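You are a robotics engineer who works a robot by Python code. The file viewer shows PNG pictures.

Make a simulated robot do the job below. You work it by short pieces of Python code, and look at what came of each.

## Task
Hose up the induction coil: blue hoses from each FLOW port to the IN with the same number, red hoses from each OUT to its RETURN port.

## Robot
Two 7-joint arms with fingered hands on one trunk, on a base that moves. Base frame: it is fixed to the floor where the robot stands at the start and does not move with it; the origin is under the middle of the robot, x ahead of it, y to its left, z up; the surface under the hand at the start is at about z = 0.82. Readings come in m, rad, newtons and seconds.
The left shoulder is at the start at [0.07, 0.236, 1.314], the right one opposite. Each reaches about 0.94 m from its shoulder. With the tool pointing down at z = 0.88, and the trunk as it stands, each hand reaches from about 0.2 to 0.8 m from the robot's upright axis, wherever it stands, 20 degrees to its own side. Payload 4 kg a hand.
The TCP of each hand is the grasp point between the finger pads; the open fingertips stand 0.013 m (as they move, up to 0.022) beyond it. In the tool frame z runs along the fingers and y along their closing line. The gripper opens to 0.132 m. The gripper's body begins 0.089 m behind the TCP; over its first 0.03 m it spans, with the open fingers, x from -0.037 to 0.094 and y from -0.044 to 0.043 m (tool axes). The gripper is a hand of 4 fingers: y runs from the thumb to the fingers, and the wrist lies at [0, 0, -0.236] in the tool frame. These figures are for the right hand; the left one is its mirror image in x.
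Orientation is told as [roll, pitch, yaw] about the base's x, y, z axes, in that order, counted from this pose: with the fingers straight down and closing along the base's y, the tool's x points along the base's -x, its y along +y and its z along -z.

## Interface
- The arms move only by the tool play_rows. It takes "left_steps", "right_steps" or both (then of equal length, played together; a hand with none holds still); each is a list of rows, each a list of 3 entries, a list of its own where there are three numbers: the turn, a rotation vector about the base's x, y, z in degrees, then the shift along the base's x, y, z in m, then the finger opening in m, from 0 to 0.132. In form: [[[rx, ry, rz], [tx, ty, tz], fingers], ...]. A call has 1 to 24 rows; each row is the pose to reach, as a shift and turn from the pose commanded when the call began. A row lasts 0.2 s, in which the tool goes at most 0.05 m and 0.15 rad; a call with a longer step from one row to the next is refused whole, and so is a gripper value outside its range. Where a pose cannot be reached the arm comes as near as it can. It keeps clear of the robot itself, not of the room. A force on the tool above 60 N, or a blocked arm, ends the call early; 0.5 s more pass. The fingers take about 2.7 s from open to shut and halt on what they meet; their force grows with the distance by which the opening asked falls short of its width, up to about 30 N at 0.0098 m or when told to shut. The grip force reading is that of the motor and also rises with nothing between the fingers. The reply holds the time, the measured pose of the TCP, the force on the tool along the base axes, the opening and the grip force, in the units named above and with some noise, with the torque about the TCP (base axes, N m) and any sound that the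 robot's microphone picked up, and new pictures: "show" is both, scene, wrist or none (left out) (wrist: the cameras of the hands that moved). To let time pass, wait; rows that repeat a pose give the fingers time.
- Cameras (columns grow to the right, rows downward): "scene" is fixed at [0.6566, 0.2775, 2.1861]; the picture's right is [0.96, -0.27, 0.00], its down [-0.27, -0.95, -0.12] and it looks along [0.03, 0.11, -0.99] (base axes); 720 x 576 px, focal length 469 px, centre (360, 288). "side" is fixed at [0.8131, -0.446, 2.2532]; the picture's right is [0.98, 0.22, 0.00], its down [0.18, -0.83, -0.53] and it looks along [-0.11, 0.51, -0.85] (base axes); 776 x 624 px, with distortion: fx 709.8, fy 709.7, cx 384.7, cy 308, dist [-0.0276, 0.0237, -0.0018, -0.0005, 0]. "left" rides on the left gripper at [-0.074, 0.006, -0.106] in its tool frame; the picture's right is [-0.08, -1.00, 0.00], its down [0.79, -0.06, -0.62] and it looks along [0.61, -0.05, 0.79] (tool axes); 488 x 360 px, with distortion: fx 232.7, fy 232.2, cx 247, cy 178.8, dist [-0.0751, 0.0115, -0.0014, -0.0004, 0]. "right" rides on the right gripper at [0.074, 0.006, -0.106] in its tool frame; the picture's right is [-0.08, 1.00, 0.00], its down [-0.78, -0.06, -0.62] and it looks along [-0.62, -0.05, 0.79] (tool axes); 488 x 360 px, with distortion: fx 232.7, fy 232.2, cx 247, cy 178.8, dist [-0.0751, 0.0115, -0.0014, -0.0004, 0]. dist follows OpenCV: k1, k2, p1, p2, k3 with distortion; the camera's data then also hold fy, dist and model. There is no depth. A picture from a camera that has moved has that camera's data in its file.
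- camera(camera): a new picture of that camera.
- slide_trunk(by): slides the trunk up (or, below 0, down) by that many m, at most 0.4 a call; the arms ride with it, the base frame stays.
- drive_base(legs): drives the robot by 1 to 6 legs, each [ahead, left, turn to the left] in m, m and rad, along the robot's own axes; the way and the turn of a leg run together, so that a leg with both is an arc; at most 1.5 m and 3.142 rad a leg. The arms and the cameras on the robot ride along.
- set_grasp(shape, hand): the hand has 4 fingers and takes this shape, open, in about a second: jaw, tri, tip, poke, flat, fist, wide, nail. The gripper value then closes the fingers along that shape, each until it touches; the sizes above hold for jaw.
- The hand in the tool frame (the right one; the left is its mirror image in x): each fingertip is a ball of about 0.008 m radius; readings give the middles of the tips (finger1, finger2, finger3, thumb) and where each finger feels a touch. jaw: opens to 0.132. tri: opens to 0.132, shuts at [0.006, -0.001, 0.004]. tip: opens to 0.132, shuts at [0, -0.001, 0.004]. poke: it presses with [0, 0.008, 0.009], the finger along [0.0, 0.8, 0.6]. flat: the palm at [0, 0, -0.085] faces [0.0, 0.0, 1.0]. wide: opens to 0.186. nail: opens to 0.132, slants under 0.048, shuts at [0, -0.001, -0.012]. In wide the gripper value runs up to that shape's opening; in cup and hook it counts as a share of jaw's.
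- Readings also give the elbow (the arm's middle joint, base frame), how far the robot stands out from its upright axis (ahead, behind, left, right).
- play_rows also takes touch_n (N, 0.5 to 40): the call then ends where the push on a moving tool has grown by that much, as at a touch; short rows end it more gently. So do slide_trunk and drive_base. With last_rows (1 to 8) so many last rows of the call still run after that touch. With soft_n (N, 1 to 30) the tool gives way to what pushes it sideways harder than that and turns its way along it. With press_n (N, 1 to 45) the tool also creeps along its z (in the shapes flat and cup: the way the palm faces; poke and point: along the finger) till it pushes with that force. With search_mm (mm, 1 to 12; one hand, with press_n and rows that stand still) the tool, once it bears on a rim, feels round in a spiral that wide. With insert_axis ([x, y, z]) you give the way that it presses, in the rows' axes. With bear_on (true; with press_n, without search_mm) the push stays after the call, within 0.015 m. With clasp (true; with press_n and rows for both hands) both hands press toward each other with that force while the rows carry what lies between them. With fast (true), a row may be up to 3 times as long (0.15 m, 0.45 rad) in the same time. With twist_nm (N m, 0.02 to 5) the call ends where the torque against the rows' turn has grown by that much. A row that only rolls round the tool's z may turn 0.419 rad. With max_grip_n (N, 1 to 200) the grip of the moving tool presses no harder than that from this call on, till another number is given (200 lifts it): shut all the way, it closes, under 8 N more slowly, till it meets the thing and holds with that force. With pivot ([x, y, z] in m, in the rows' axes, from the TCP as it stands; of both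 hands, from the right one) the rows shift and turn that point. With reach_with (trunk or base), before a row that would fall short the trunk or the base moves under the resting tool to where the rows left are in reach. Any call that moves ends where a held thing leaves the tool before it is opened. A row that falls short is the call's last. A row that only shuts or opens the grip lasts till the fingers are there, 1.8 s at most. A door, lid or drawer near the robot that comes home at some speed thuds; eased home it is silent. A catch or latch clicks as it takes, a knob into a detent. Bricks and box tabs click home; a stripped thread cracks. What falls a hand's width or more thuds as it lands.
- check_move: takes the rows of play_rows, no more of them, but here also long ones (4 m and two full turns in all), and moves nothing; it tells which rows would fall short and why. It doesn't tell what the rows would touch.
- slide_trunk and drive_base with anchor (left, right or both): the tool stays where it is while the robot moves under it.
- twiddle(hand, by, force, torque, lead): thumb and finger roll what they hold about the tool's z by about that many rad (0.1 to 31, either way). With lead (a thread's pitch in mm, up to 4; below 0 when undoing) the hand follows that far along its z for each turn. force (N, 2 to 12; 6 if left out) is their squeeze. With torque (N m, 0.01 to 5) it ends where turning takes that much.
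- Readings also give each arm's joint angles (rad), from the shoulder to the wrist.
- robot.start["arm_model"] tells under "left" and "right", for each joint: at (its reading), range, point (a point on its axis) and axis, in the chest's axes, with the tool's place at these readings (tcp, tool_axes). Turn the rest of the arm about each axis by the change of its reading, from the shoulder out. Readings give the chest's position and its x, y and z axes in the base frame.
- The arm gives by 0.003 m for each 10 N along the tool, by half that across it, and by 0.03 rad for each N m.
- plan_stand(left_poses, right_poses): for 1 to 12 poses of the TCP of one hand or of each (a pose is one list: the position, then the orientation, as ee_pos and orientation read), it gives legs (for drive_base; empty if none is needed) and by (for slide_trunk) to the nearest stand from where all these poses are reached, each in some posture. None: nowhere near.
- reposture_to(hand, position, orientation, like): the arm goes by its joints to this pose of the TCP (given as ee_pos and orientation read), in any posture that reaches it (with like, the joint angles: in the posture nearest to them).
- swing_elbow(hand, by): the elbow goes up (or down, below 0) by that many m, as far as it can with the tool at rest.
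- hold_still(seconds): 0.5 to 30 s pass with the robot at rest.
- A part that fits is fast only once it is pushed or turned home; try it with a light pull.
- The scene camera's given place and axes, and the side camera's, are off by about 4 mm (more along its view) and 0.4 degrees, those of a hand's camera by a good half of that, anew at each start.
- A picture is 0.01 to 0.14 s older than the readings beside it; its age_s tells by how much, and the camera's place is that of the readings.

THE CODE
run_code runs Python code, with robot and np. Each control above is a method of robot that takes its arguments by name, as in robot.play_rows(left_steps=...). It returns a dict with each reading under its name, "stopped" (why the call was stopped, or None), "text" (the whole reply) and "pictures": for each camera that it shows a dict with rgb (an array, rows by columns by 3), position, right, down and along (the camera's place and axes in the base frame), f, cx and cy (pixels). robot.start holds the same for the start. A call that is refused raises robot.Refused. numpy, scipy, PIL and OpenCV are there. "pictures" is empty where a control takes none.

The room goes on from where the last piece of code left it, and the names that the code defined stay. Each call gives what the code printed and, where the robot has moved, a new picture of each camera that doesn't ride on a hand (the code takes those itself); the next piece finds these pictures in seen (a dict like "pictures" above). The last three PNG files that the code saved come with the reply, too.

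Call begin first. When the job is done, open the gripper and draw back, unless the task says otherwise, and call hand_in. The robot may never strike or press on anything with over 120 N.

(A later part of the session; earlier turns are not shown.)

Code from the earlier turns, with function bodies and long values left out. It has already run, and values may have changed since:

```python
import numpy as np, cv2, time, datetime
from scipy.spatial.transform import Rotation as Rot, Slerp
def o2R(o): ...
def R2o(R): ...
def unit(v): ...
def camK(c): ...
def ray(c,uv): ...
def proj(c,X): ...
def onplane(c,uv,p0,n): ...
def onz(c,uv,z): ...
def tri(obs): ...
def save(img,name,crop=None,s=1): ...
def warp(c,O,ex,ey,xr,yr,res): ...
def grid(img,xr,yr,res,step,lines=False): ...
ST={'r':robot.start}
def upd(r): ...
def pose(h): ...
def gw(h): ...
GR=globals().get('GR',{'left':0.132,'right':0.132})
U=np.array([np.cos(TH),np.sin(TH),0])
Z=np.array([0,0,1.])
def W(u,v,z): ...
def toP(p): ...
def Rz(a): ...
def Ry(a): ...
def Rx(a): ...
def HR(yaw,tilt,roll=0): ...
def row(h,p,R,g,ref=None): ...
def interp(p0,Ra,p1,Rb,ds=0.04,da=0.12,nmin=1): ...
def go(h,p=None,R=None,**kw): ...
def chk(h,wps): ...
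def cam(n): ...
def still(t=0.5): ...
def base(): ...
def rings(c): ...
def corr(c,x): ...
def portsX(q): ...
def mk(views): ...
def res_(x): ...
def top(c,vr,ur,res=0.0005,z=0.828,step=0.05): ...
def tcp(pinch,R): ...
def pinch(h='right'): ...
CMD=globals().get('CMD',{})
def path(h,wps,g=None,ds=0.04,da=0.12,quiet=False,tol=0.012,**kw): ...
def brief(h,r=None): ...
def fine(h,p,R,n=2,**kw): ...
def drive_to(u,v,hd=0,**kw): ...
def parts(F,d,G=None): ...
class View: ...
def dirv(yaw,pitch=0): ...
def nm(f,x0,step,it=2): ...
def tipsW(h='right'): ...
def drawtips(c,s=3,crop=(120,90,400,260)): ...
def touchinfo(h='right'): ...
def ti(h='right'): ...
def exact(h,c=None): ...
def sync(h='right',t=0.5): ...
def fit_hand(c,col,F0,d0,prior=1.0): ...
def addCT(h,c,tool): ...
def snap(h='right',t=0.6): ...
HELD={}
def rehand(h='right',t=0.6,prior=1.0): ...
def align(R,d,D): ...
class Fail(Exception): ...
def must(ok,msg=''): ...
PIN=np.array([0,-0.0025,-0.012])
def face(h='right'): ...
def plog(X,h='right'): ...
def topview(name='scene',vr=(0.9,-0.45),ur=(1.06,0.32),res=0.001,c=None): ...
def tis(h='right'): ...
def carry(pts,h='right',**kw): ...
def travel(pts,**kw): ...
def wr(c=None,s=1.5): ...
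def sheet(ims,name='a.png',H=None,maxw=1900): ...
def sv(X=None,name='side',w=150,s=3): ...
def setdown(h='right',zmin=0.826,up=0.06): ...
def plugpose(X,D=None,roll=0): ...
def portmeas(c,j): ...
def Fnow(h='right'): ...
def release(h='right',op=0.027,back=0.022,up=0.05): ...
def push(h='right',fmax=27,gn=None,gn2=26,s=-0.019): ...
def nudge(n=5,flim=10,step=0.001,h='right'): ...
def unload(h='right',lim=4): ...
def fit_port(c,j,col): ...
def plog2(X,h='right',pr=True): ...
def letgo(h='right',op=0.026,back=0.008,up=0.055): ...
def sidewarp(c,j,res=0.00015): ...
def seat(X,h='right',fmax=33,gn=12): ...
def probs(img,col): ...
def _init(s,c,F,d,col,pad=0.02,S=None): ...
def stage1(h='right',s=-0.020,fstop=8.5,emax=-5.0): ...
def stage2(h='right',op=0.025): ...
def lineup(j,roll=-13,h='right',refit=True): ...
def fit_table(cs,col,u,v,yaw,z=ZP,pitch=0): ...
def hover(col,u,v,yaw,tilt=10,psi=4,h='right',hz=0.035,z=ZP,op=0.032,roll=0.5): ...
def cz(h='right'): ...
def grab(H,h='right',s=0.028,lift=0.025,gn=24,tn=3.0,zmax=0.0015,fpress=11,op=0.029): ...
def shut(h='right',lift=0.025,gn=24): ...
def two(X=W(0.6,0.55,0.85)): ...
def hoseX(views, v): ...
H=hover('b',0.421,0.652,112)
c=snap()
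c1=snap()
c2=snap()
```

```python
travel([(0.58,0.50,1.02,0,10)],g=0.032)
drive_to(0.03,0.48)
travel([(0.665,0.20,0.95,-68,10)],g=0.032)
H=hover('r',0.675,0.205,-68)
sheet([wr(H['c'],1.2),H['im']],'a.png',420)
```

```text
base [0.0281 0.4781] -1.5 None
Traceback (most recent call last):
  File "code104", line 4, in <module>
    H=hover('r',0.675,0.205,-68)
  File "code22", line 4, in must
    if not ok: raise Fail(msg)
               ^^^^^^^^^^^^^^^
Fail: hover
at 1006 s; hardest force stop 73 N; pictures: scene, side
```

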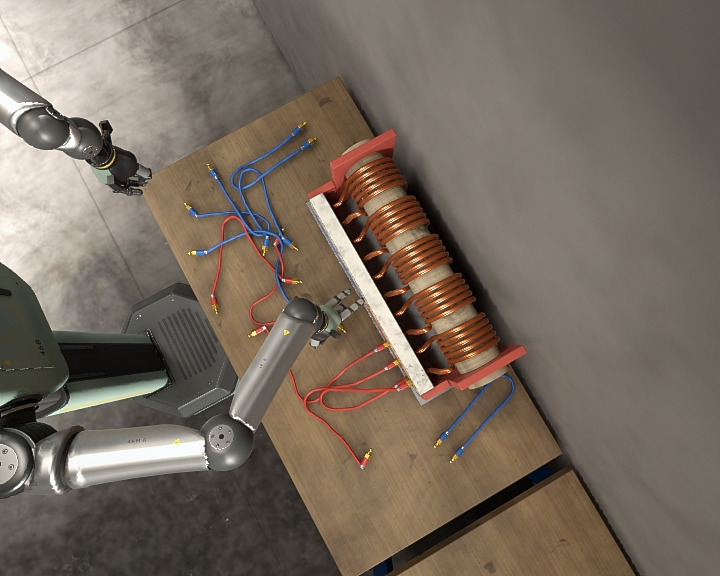

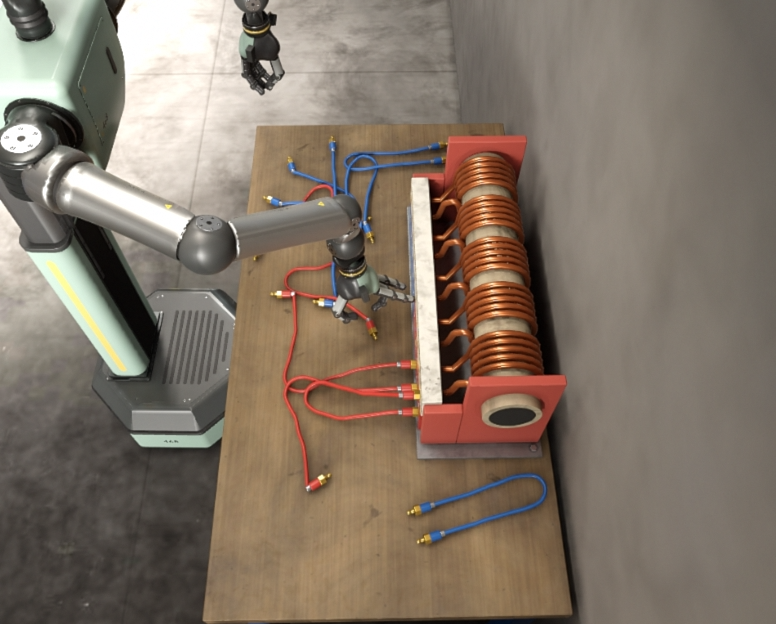

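```python
sync(); brief('right'); print(toP(np.array(tipsW())) if True else '')
p,R=CMD['right']; go('right',p-U*0.04,ds=0.01,quiet=True); go('right',CMD['right'][0]+Z*0.04,ds=0.02)
src='''
def handpts(g,holding=False):
    iy,iz=(0.080,0.004) if holding else (0.103,-0.012)
    P=[[sx*0.023,iy,iz,0.009] for sx in (-1,1)]+[[sx*0.023,iy-0.02,-0.05,0.012] for sx in (-1,1)]
    P+=[[0,g/2+0.008,-0.012,0.008],[0,-g/2-0.009,-0.012,0.008],[0,-g/2-0.045,-0.035,0.012],[0,g/2+0.045,-0.035,0.012],[0.08,0.0,-0.106,0.016],[0,0,-0.11,0.043],[0,0,-0.2,0.042]]
    return np.array(P)
BOX=[((0.771,0.83),(-0.10,0.565),(0.80,0.997)),((0.765,1.06),(-0.11,0.57),(0.80,0.831)),((0.78,1.06),(-0.10,-0.06),(0.80,1.00)),((0.78,1.06),(0.535,0.575),(0.80,1.00)),((0.86,1.06),(-0.125,0.60),(0.80,1.13))]
def clearance(p,R,g,holding=False):
    P=handpts(g,holding); Q=toP(p+P[:,:3]@R.T); m=9
    for b in BOX:
        lo=np.array([x[0] for x in b]); hi=np.array([x[1] for x in b])
        d=np.linalg.norm(np.maximum(np.maximum(lo-Q,Q-hi),0),axis=1)-P[:,3]; m=min(m,d.min())
    return m
if 'path0' not in globals(): path0=path
def path(h,wps,g=None,ds=0.04,da=0.12,quiet=False,tol=0.012,guard=True,**kw):
    if h=='right' and guard:
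        if CMD.get(h) is None: sync(h)
        p0,Ra=CMD[h]; gg=GR[h] if g is None else g; hold=gg<0.005; gg=max(gg,0.015); c0=clearance(p0,Ra,gg,hold)
        for p1,Rb in wps:
            p1=p0 if p1 is None else np.asarray(p1,float); Rb=Ra if Rb is None else Rb
            for p,R in interp(p0,Ra,p1,Rb,0.015,0.1):
                cl=clearance(p,R,gg,hold)
                if cl<0.003 and cl<c0-0.0005: raise Fail('guard: %.4f at %s'%(cl,toP(p+R@PIN)))
            p0,Ra=p1,Rb
    return path0(h,wps,g=g,ds=ds,da=da,quiet=quiet,tol=tol,**kw)
'''
exec(src); open('/workdir/runs/start0/lib7.py','w').write(src)
R=HR(-64,10,0.5); print(clearance(tcp(W(0.675,0.205,0.87),R),R,0.032))
R=HR(4,12,-12); print(clearance(tcp(W(0.735,0.205,0.872),R),R,0.025))
travel([(0.66,0.20,0.93,0,20)]); c=snap(); portmeas(c,5)
sheet([wr(c,1.6)],'a.png')
```

```text
r t=1008 pinch [0.655  0.1969 0.9065] F [-8.8 -1.7  0.7] w 0.0316 gf 0.0 q [ 1.5  0.5 -1.9  1.2 -1.2 -0.2  1.9]  stops so far: 1, the hardest at 73 N
[[0.7425 0.259  0.9102]
 [0.6794 0.2068 0.9077]
 [0.7622 0.2184 0.9226]
 [0.6331 0.1882 0.9046]]
r t=1012 pinch [0.6206 0.1978 0.9502] F [ 0.3 -0.8  0.3] w 0.0316 gf 0.1 q [ 1.5  0.6 -1.9  1.5 -1.3 -0.2  2. ]  stops so far: 1, the hardest at 73 N
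-0.009
0.011825250936045592
  port offset mm [ 0.9 -2.3 -0.6] from [16, 15, 14, 5, 2]
at 1016 s; pictures: scene, side, a.png
```

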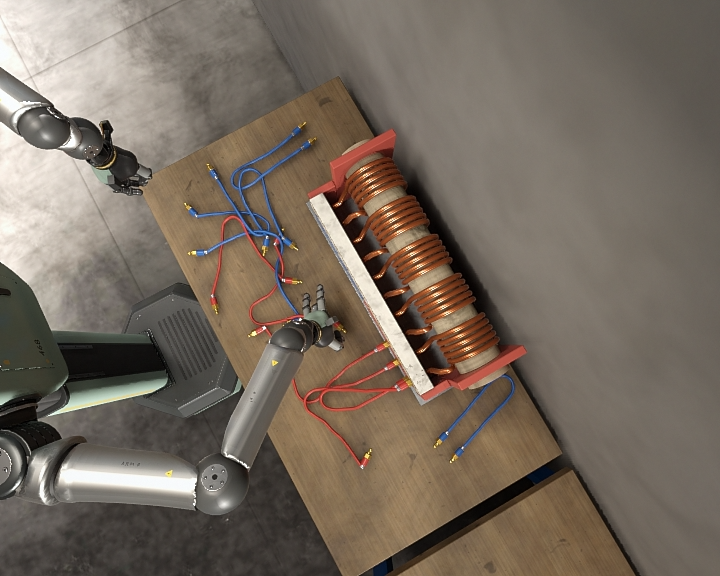

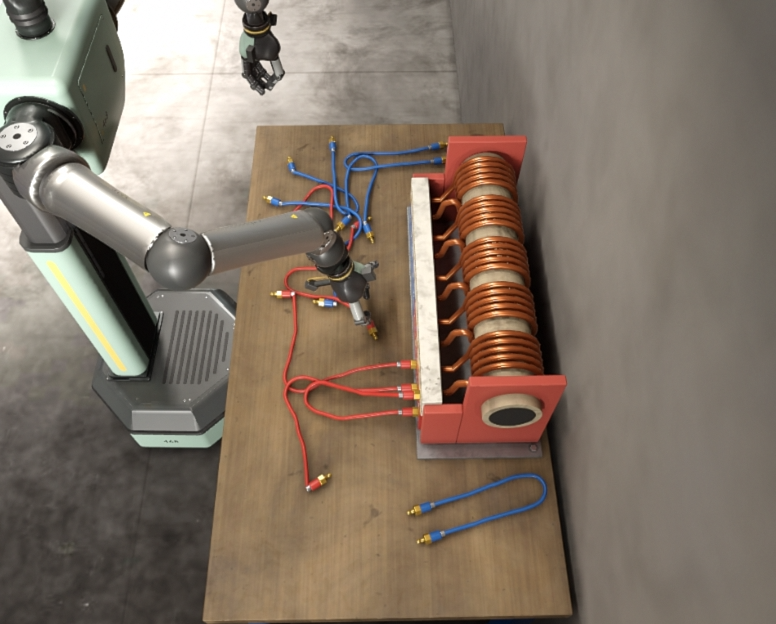

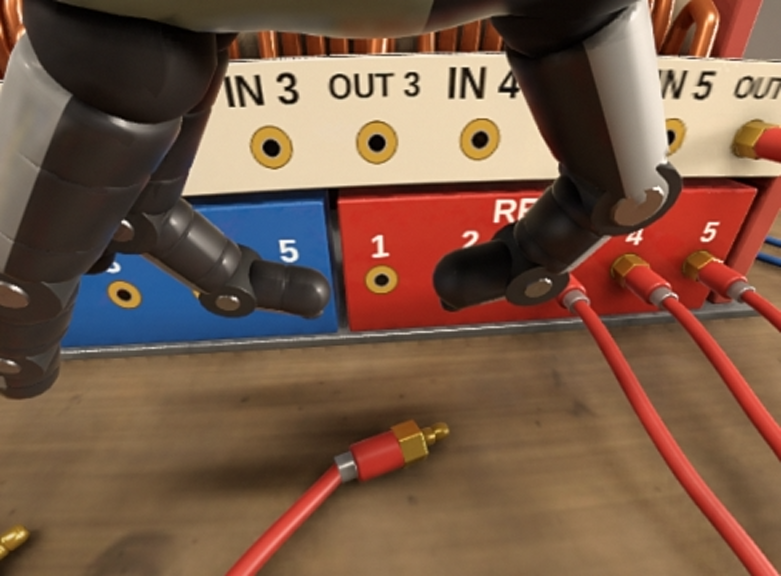

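```python
travel([(0.665,0.205,0.93,112,10)],g=0.032)
H=hover('r',0.675,0.205,-68,psi=180)
grab(H,gn=24,s=0.026)
sheet([wr(HELD['c'],1.2),HELD['im']],'a.png',380)
```

```text
plug [0.6716 0.2073 0.8318] yaw -71.3 pitch 1.8 score 0.97
plug [0.6711 0.2062 0.8318] yaw -71.6 pitch 1.6 score 1.16
829.6:2.5x--x 829.6:4.4xx-x
   w 0.0166 gf 7.0 touch [[25, 101, -5], [0, 8, -13], [-21, 92, 3], [0, -13, -9]] idle [23, 101, -11] [-23, 92, -4]
   w 0.0135 gf 10.8 touch [None, [-1, 7, -13], None, [0, -11, -11]] idle [22, 78, 3] [-22, 79, 4]
  in hand: s 25.4 lat 0.9 up 1.0 yaw -74.0 pitch 0.0 score 0.63
at 1044 s; pictures: scene, side, a.png
```

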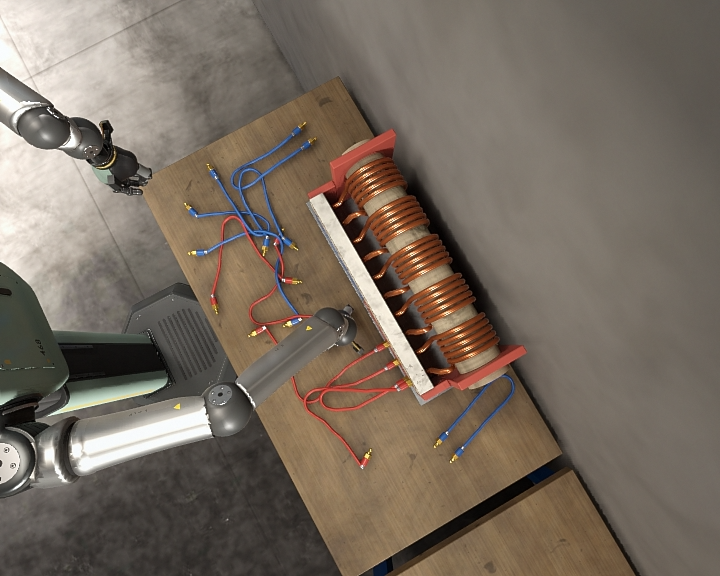

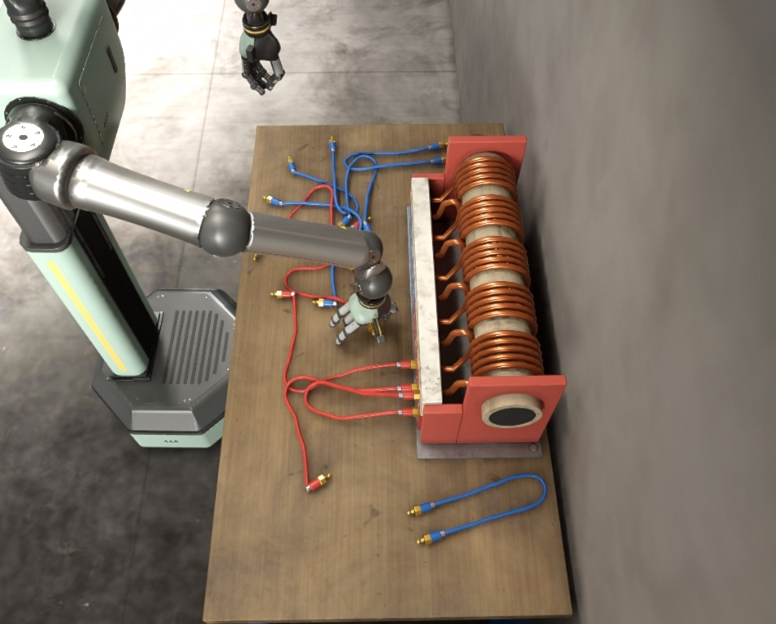

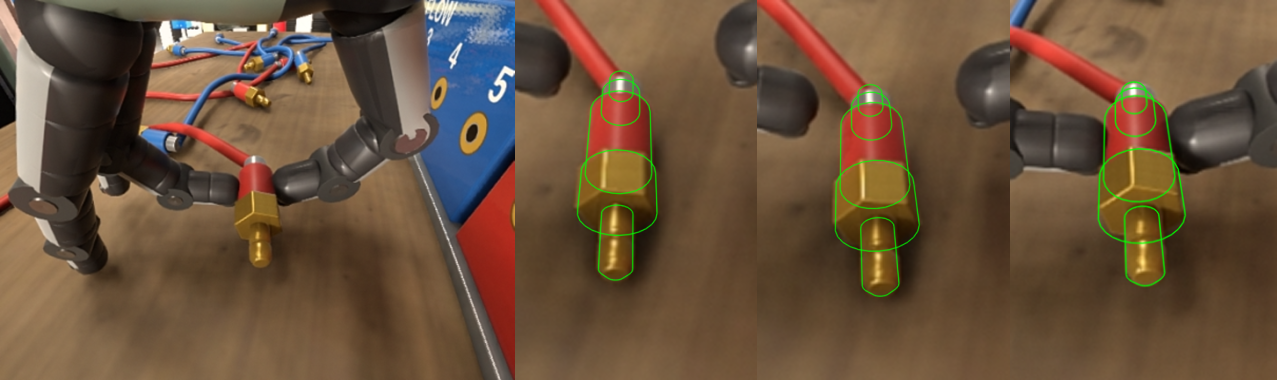

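```python
carry([(0.63,0.19,0.93,100),(0.50,0.12,0.94,75),(0.45,0.04,0.93,70)])
c=snap(); tis()
sheet([wr(c,1.2),topview(vr=(0.7,-0.1),ur=(0.78,0.34),res=0.0008)],'a.png',550)
```

```text
r t=1050 pinch [0.4544 0.0414 0.927 ] F [-0.4  0.4 -0.6] w 0.0124 gf 11.2 q [ 1.6  1.4 -2.   1.8 -1.   0.  -0.8]  stops so far: 1, the hardest at 73 N
   w 0.0124 gf 10.7 touch [None, [0, 9, -12], None, [0, -11, -12]] idle [22, 78, 3] [-22, 79, 4]
at 1052 s; pictures: scene, side, a.png
```

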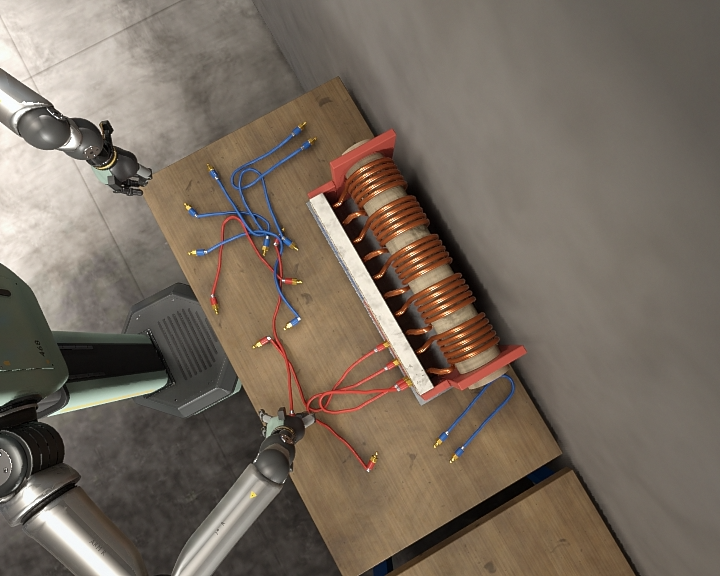

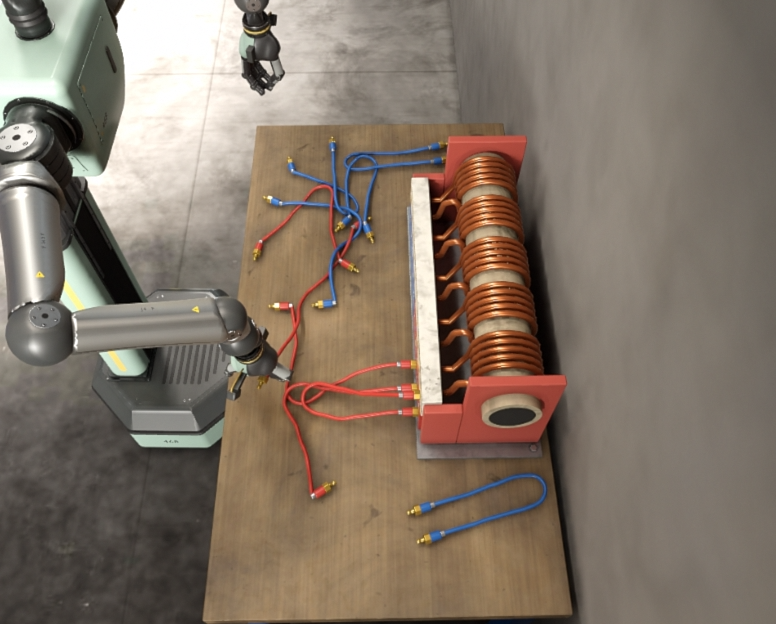

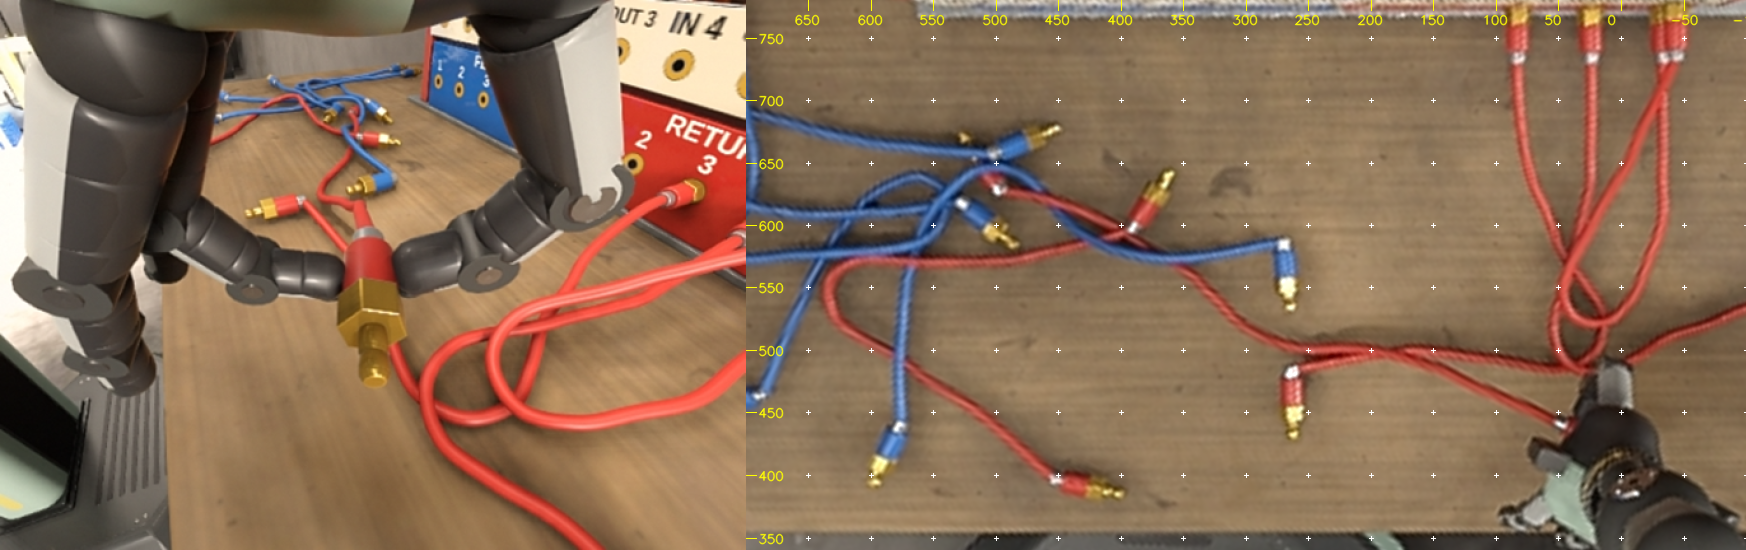

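```python
carry([(0.44,-0.05,0.92,72)],ds=0.008,touch_n=3)
c=snap(); tis()
sheet([wr(c,1.2),topview(vr=(0.7,0.1),ur=(0.78,0.34),res=0.0006)],'a.png',600)
```

```text
r t=1058 pinch [ 0.4431 -0.0491  0.9173] F [ 1.4  0.9 -1.2] w 0.0111 gf 23.8 q [ 1.6  1.4 -2.   1.6 -1.   0.1 -1.1]  stops so far: 1, the hardest at 73 N
   w 0.0111 gf 24.2 touch [None, [0, 8, -12], None, [0, -11, -12]] idle [22, 78, 3] [-22, 79, 4]
at 1060 s; pictures: scene, side, a.png
```

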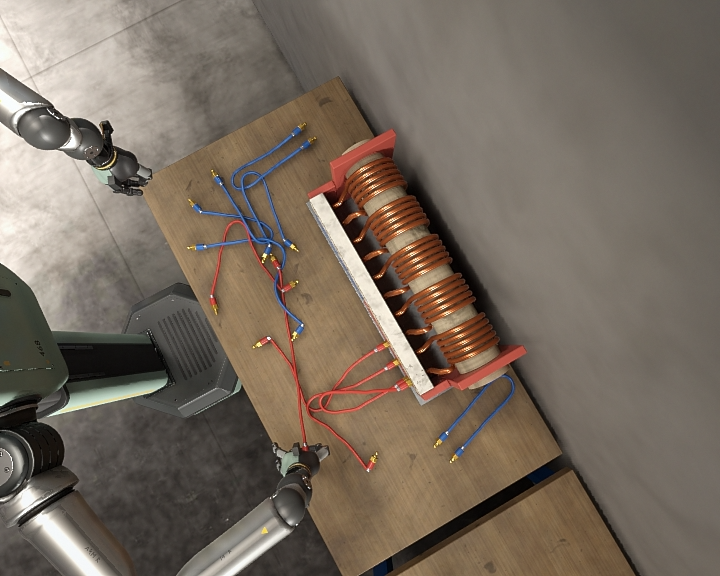

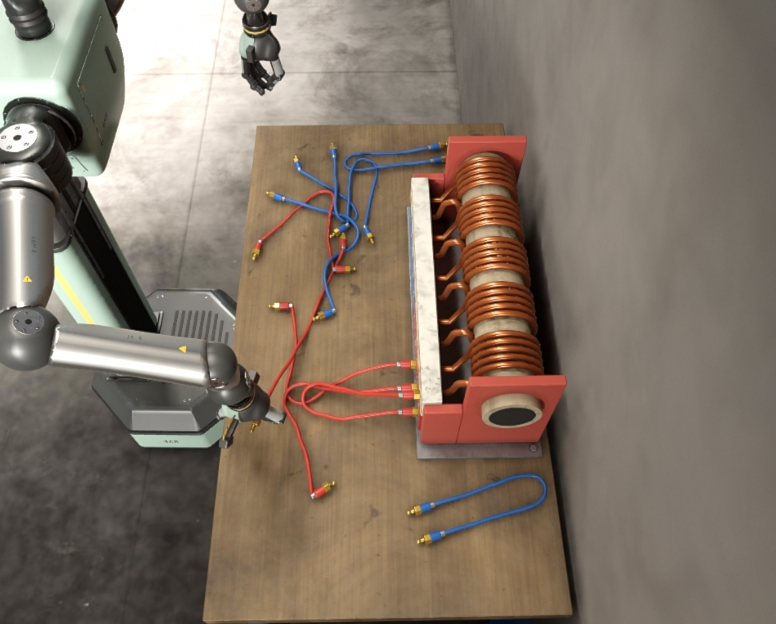

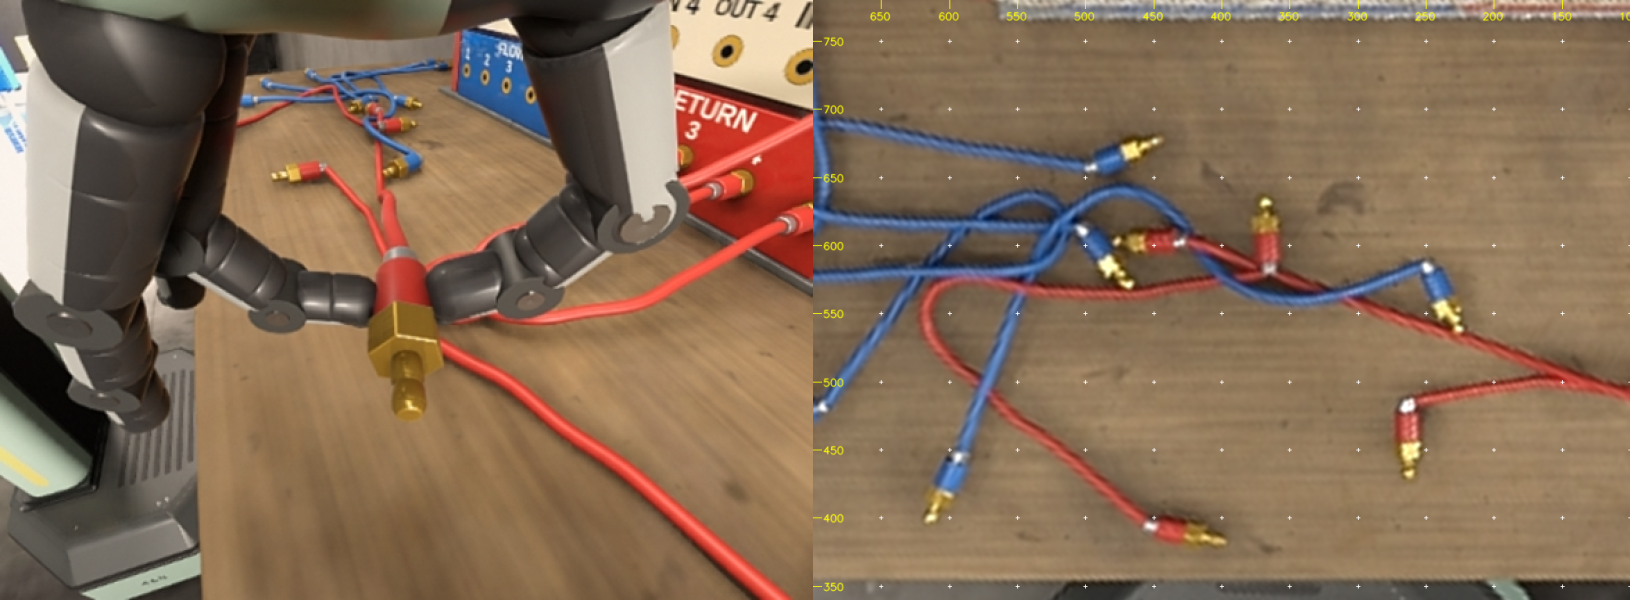

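```python
carry([(0.46,-0.095,0.96,75)],ds=0.008,touch_n=3)
c=snap(); tis()
sheet([sv(W(0.58,0.38,0.83),'side',70,6),topview(vr=(0.7,0.1),ur=(0.78,0.34),res=0.0006)],'a.png',600)
```

```text
r t=1065 pinch [ 0.465  -0.0932  0.9574] F [ 0.3  0.5 -1. ] w 0.0114 gf 24.3 q [ 1.6  1.4 -2.   1.4 -1.2  0.2 -1.3]  stops so far: 1, the hardest at 73 N
   w 0.0114 gf 23.8 touch [None, [0, 8, -12], None, [0, -11, -12]] idle [22, 78, 3] [-22, 79, 4]
at 1067 s; pictures: scene, side, a.png
```

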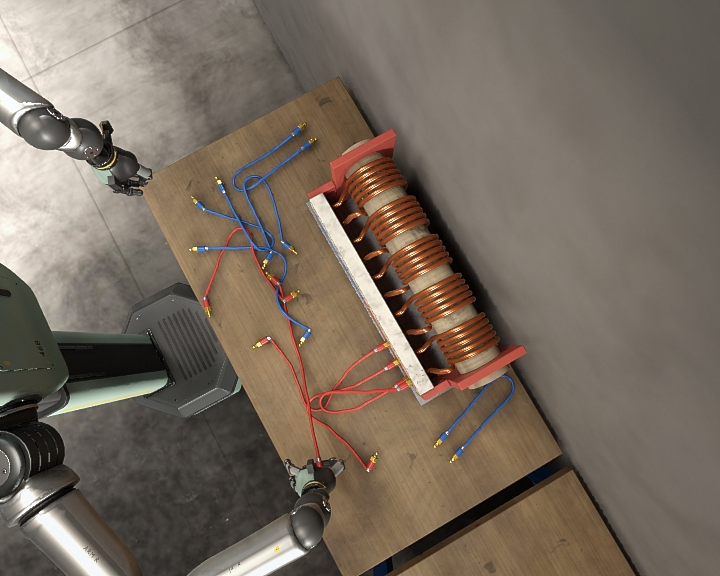

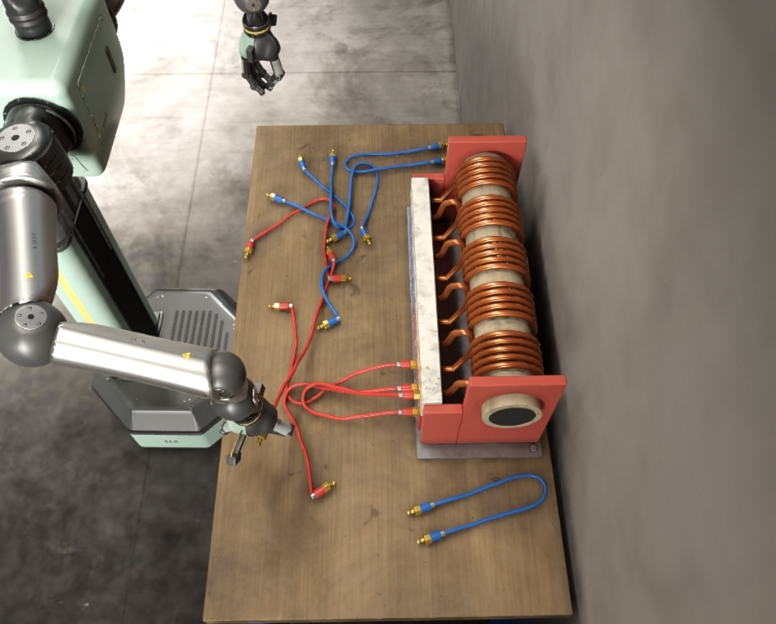

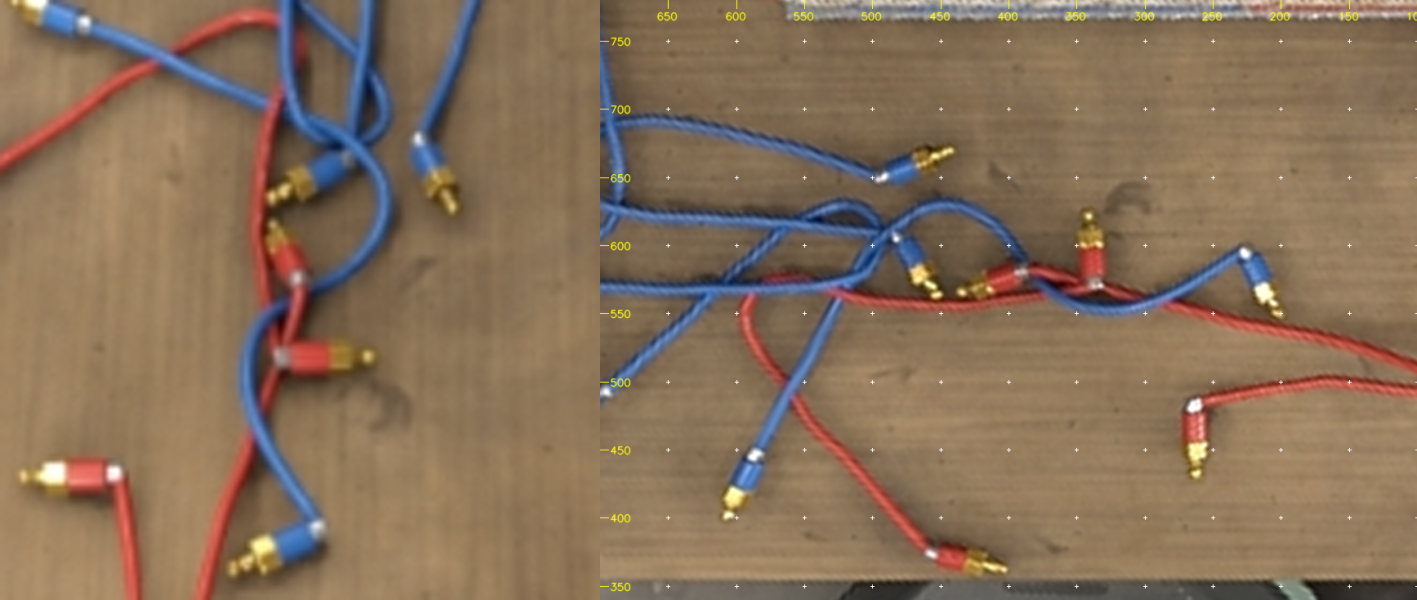

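```python
carry([(0.43,-0.05,0.88,70),(0.425,-0.05,0.85,70)],quiet=True)
setdown(up=0.08)
travel([(0.50,0.2,0.98,90,10),(0.575,0.40,0.93,108,10)],g=0.032)
H=hover('r',0.574,0.408,108,hz=0.04)
c=H['c']; sheet([wr(c,1.4),H['im'],top(c,(0.48,0.32),(0.65,0.52),0.00026,0.832)],'a.png',500)
```

```text
Traceback (most recent call last):
  File "code110", line 2, in <module>
    setdown(up=0.08)
    ~~~~~~~^^^^^^^^^
  File "code38", line 6, in setdown
    must(go(h,tcp([P0[0],P0[1],0.85],R2),R2,ds=0.015,da=0.08,quiet=True,touch_n=6))
    ~~~~^^^^^^^^^^^^^^^^^^^^^^^^^^^^^^^^^^^^^^^^^^^^^^^^^^^^^^^^^^^^^^^^^^^^^^^^^^^
  File "code22", line 4, in must
    if not ok: raise Fail(msg)
               ^^^^^^^^^^^^^^^
Fail
at 1075 s; pictures: scene, side
```

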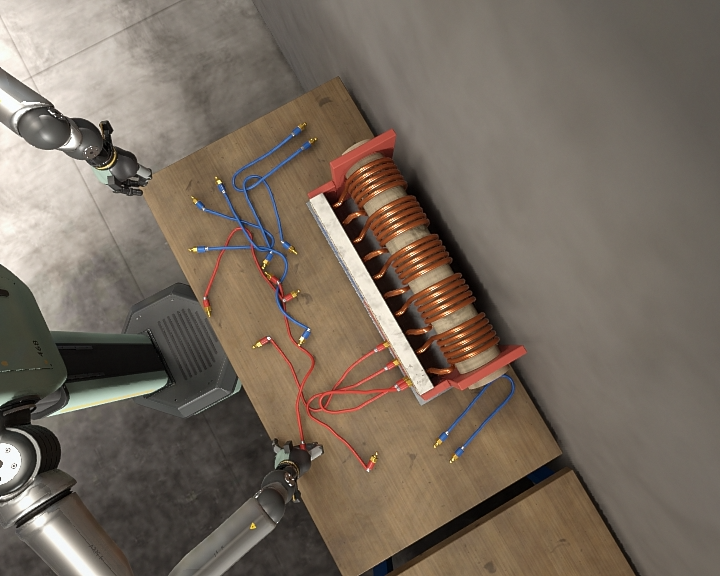

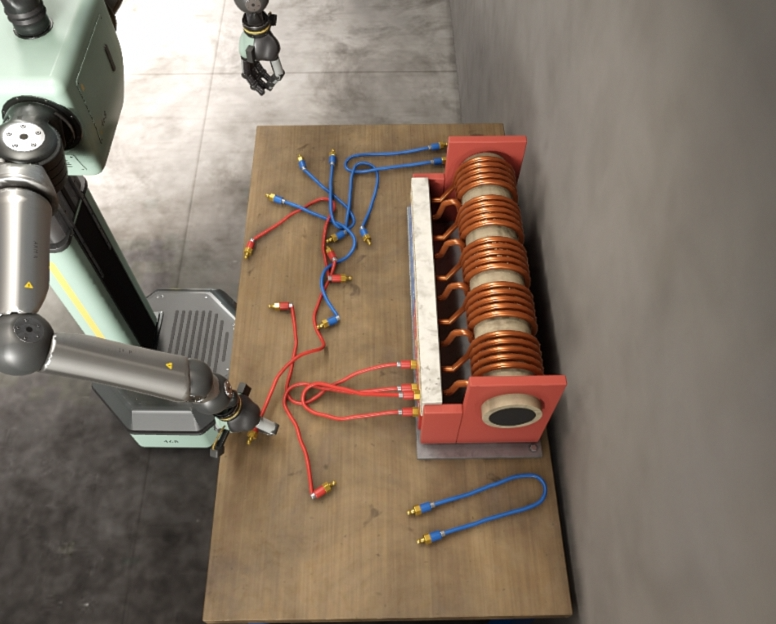

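```python
sync(); brief('right'); tis(); p,R=CMD['right']; print(toP(R.T)); print(toP(np.array(tipsW())))
sheet([wr(s=1.3)],'a.png')
```

```text
r t=1078 pinch [ 0.4276 -0.0479  0.8508] F [-2.5 -0.6  3.6] w 0.0107 gf 24.4 q [ 1.3  1.4 -2.   1.7 -0.7 -0.  -1.1]  stops so far: 1, the hardest at 73 N
   w 0.0107 gf 24.4 touch [[22, 77, 2], [0, 8, -13], [-19, 85, 8], [0, -11, -12]] idle [22, 83, 1] [-23, 79, 3]
[[-0.3083 -0.9366 -0.1667]
 [-0.929   0.3341 -0.1593]
 [ 0.2049  0.1058 -0.9731]]
[[ 0.3437 -0.039   0.8208]
 [ 0.4136 -0.0431  0.8471]
 [ 0.3621  0.0026  0.8265]
 [ 0.4407 -0.0529  0.8535]]
at 1079 s; pictures: scene, side, a.png
```

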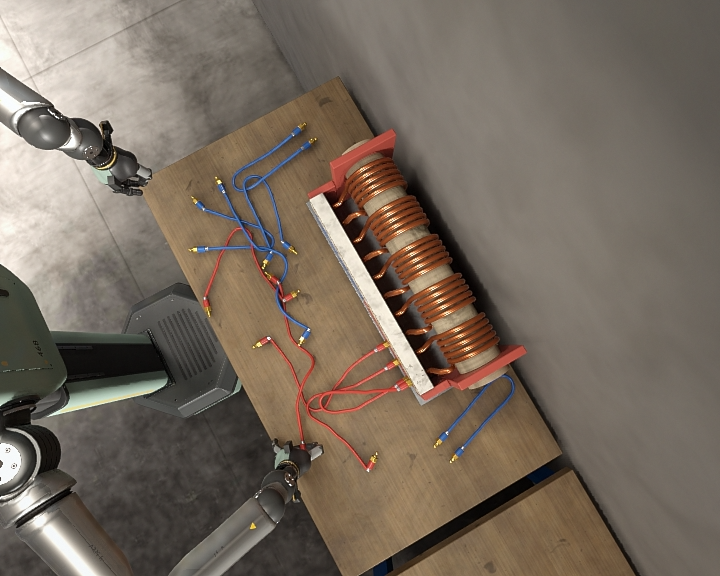

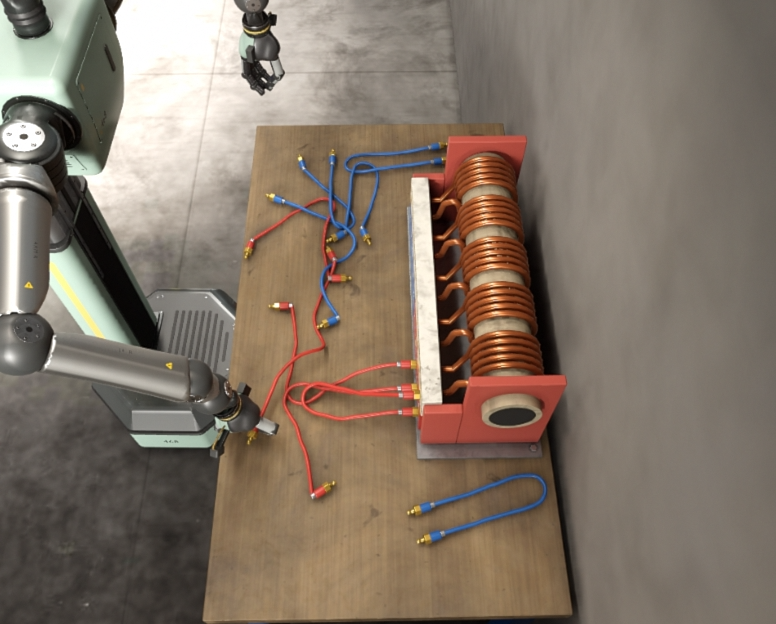

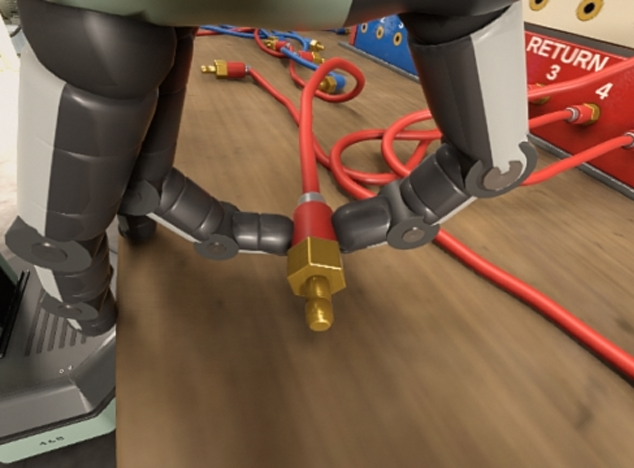

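```python
src='''
def setdown(h='right',zmin=0.826,up=0.06):
    sync(h); p,R=CMD[h]; P0=p+R@PIN; d=unit(np.cross(R[:,1],Z))
    roll=np.degrees(np.arcsin(R[2,1]))
    R2=Rot.from_rotvec(d*np.radians(11-roll)).as_matrix()@R
    must(go(h,tcp([P0[0],P0[1],0.85],R2),R2,ds=0.015,da=0.08,quiet=True,touch_n=6))
    go(h,tcp([P0[0],P0[1],zmin],R2),R2,ds=0.003,quiet=True,touch_n=2.5); sync(h); brief(h)
    go(h,g=0.036,quiet=True); still(0.5)
    go(h,CMD[h][0]+Z*up,ds=0.015,quiet=True); tis(h)
_brief=globals().get('_brief',brief)
def brief(h,r=None):
    r=dict(r or ST['r']); r['text']='\\n'.join(l for l in r['text'].split('\\n') if not l.startswith('stops so far')); _brief(h,r)
'''
exec(src); open('/workdir/runs/start0/lib7.py','a').write(src)
go('right',CMD['right'][0]+Z*0.012,ds=0.006,quiet=True)
carry([(0.43,-0.05,0.865,70,10,5)],quiet=True)
setdown(up=0.08)
travel([(0.50,0.2,0.98,90,10),(0.575,0.40,0.93,108,10)],g=0.032)
H=hover('r',0.574,0.408,108,hz=0.04)
c=H['c']; sheet([wr(c,1.4),H['im'],top(c,(0.48,0.32),(0.65,0.52),0.00026,0.832)],'a.png',500)
```

```text
r t=1090 pinch [ 0.4328 -0.0479  0.8334] F [-0.3  0.2  0.6] w 0.0116 gf 10.8 q [ 1.3  1.2 -2.   1.3 -1.   0.3 -1.1]  
   w 0.0378 gf 0.1 touch [None, None, None, None] idle [23, 103, -13] [-24, 102, -11]
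plug [0.5791 0.4049 0.8359] yaw 111.4 pitch -10.5 score 1.14
at 1102 s; pictures: scene, side, a.png
```

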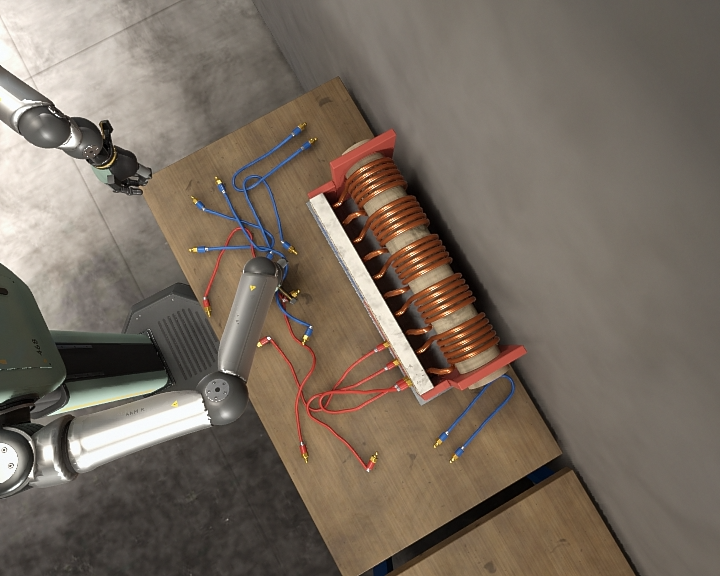

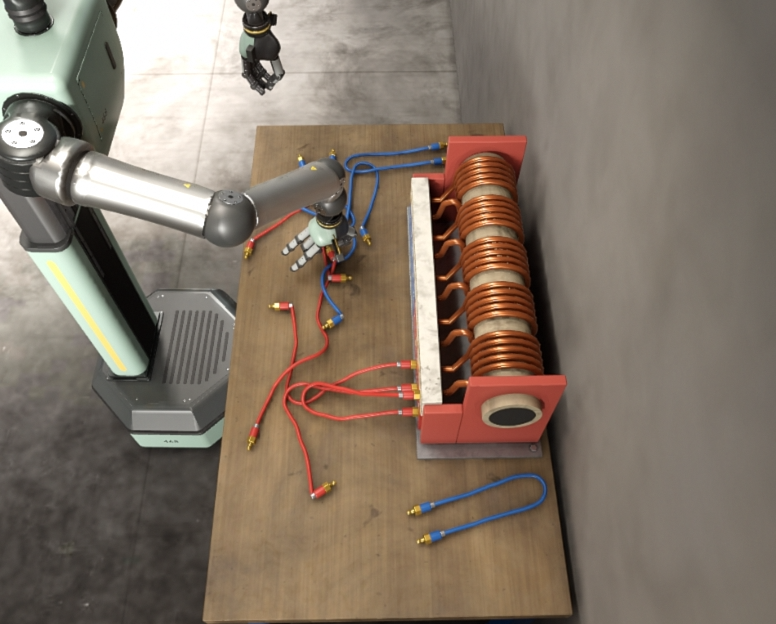

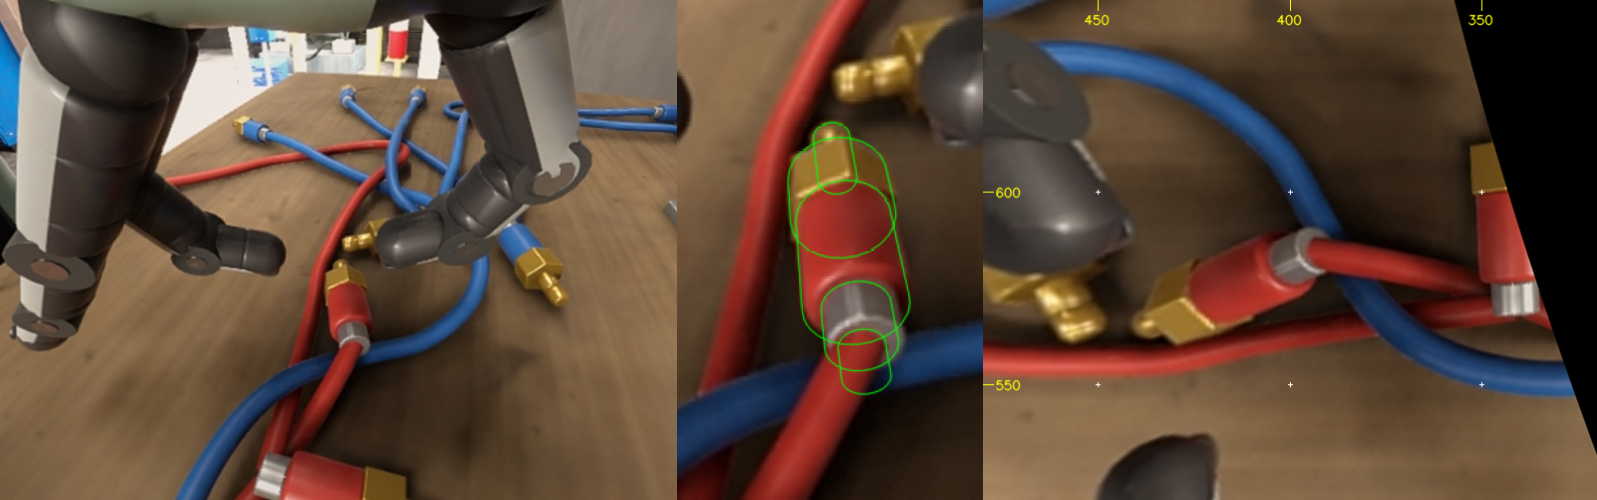

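```python
H['psi']=0
try: grab(H,gn=20,s=0.027,lift=0.02)
except Fail as e: print('FAIL',e)
c=snap(); sheet([wr(c,1.2),HELD['im']],'a.png',380)
```

```text
plug [0.5794 0.4053 0.8363] yaw 110.9 pitch -11.5 score 1.11
raised plug; at [0.5801 0.4018 0.8364] None
   w 0.0145 gf 7.3 touch [[24, 92, 2], [0, 8, -10], None, [0, -11, -14]] idle [22, 92, -4] [-23, 85, 1]
   w 0.0124 gf 20.3 touch [None, [0, 9, -10], None, [-1, -10, -13]] idle [23, 78, 4] [-23, 83, 2]
  in hand: s 27.5 lat 1.0 up 0.6 yaw 107.3 pitch -8.8 score 0.60
at 1120 s; pictures: scene, side, a.png
```

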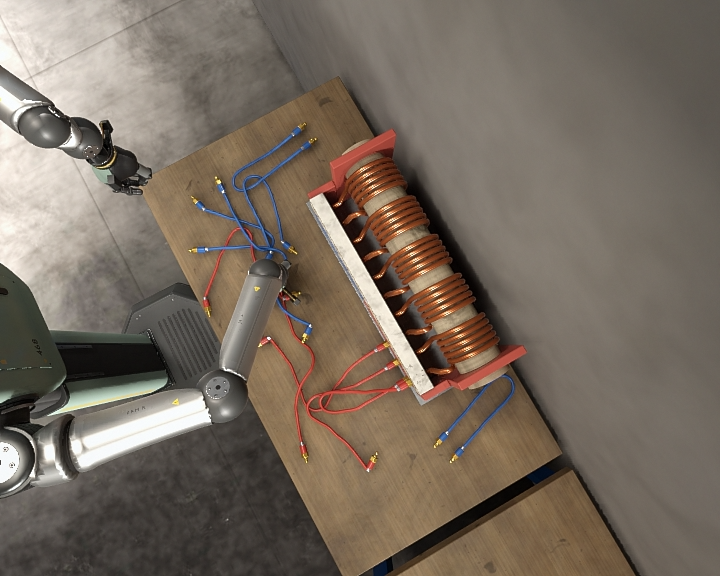

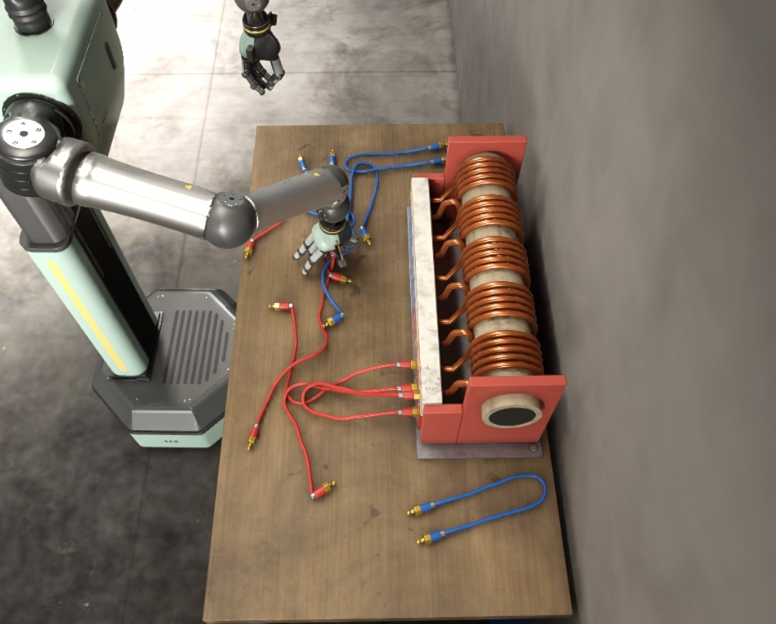

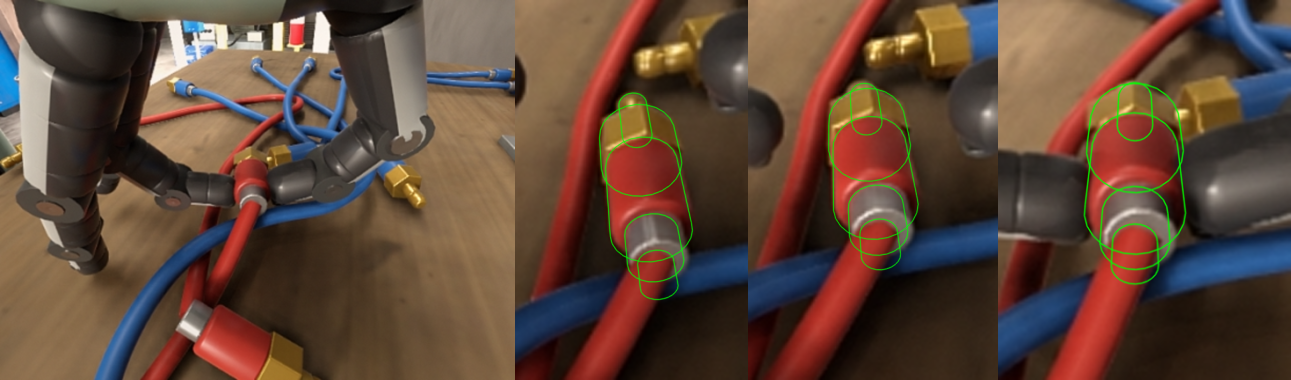

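```python
carry([(0.60,0.40,0.868,90),(0.645,0.385,0.865,40),(0.655,0.38,0.855,28,10,6)],quiet=True)
setdown(up=0.07)
travel([(0.58,0.22,0.95,30,10)],g=0.032)
im=topview(vr=(0.7,0.0),ur=(0.78,0.34),res=0.0007); c=snap()
sheet([wr(c,1.2),im],'a.png',560)
```

```text
r t=1132 pinch [0.6566 0.3804 0.8361] F [-0.5 -0.4  1. ] w 0.0124 gf 20.1 q [ 1.2  0.3 -1.5  0.9 -1.  -0.1  0. ]  
   w 0.0368 gf 0.1 touch [None, None, None, None] idle [23, 101, -12] [-24, 101, -10]
at 1142 s; pictures: scene, side, a.png
```

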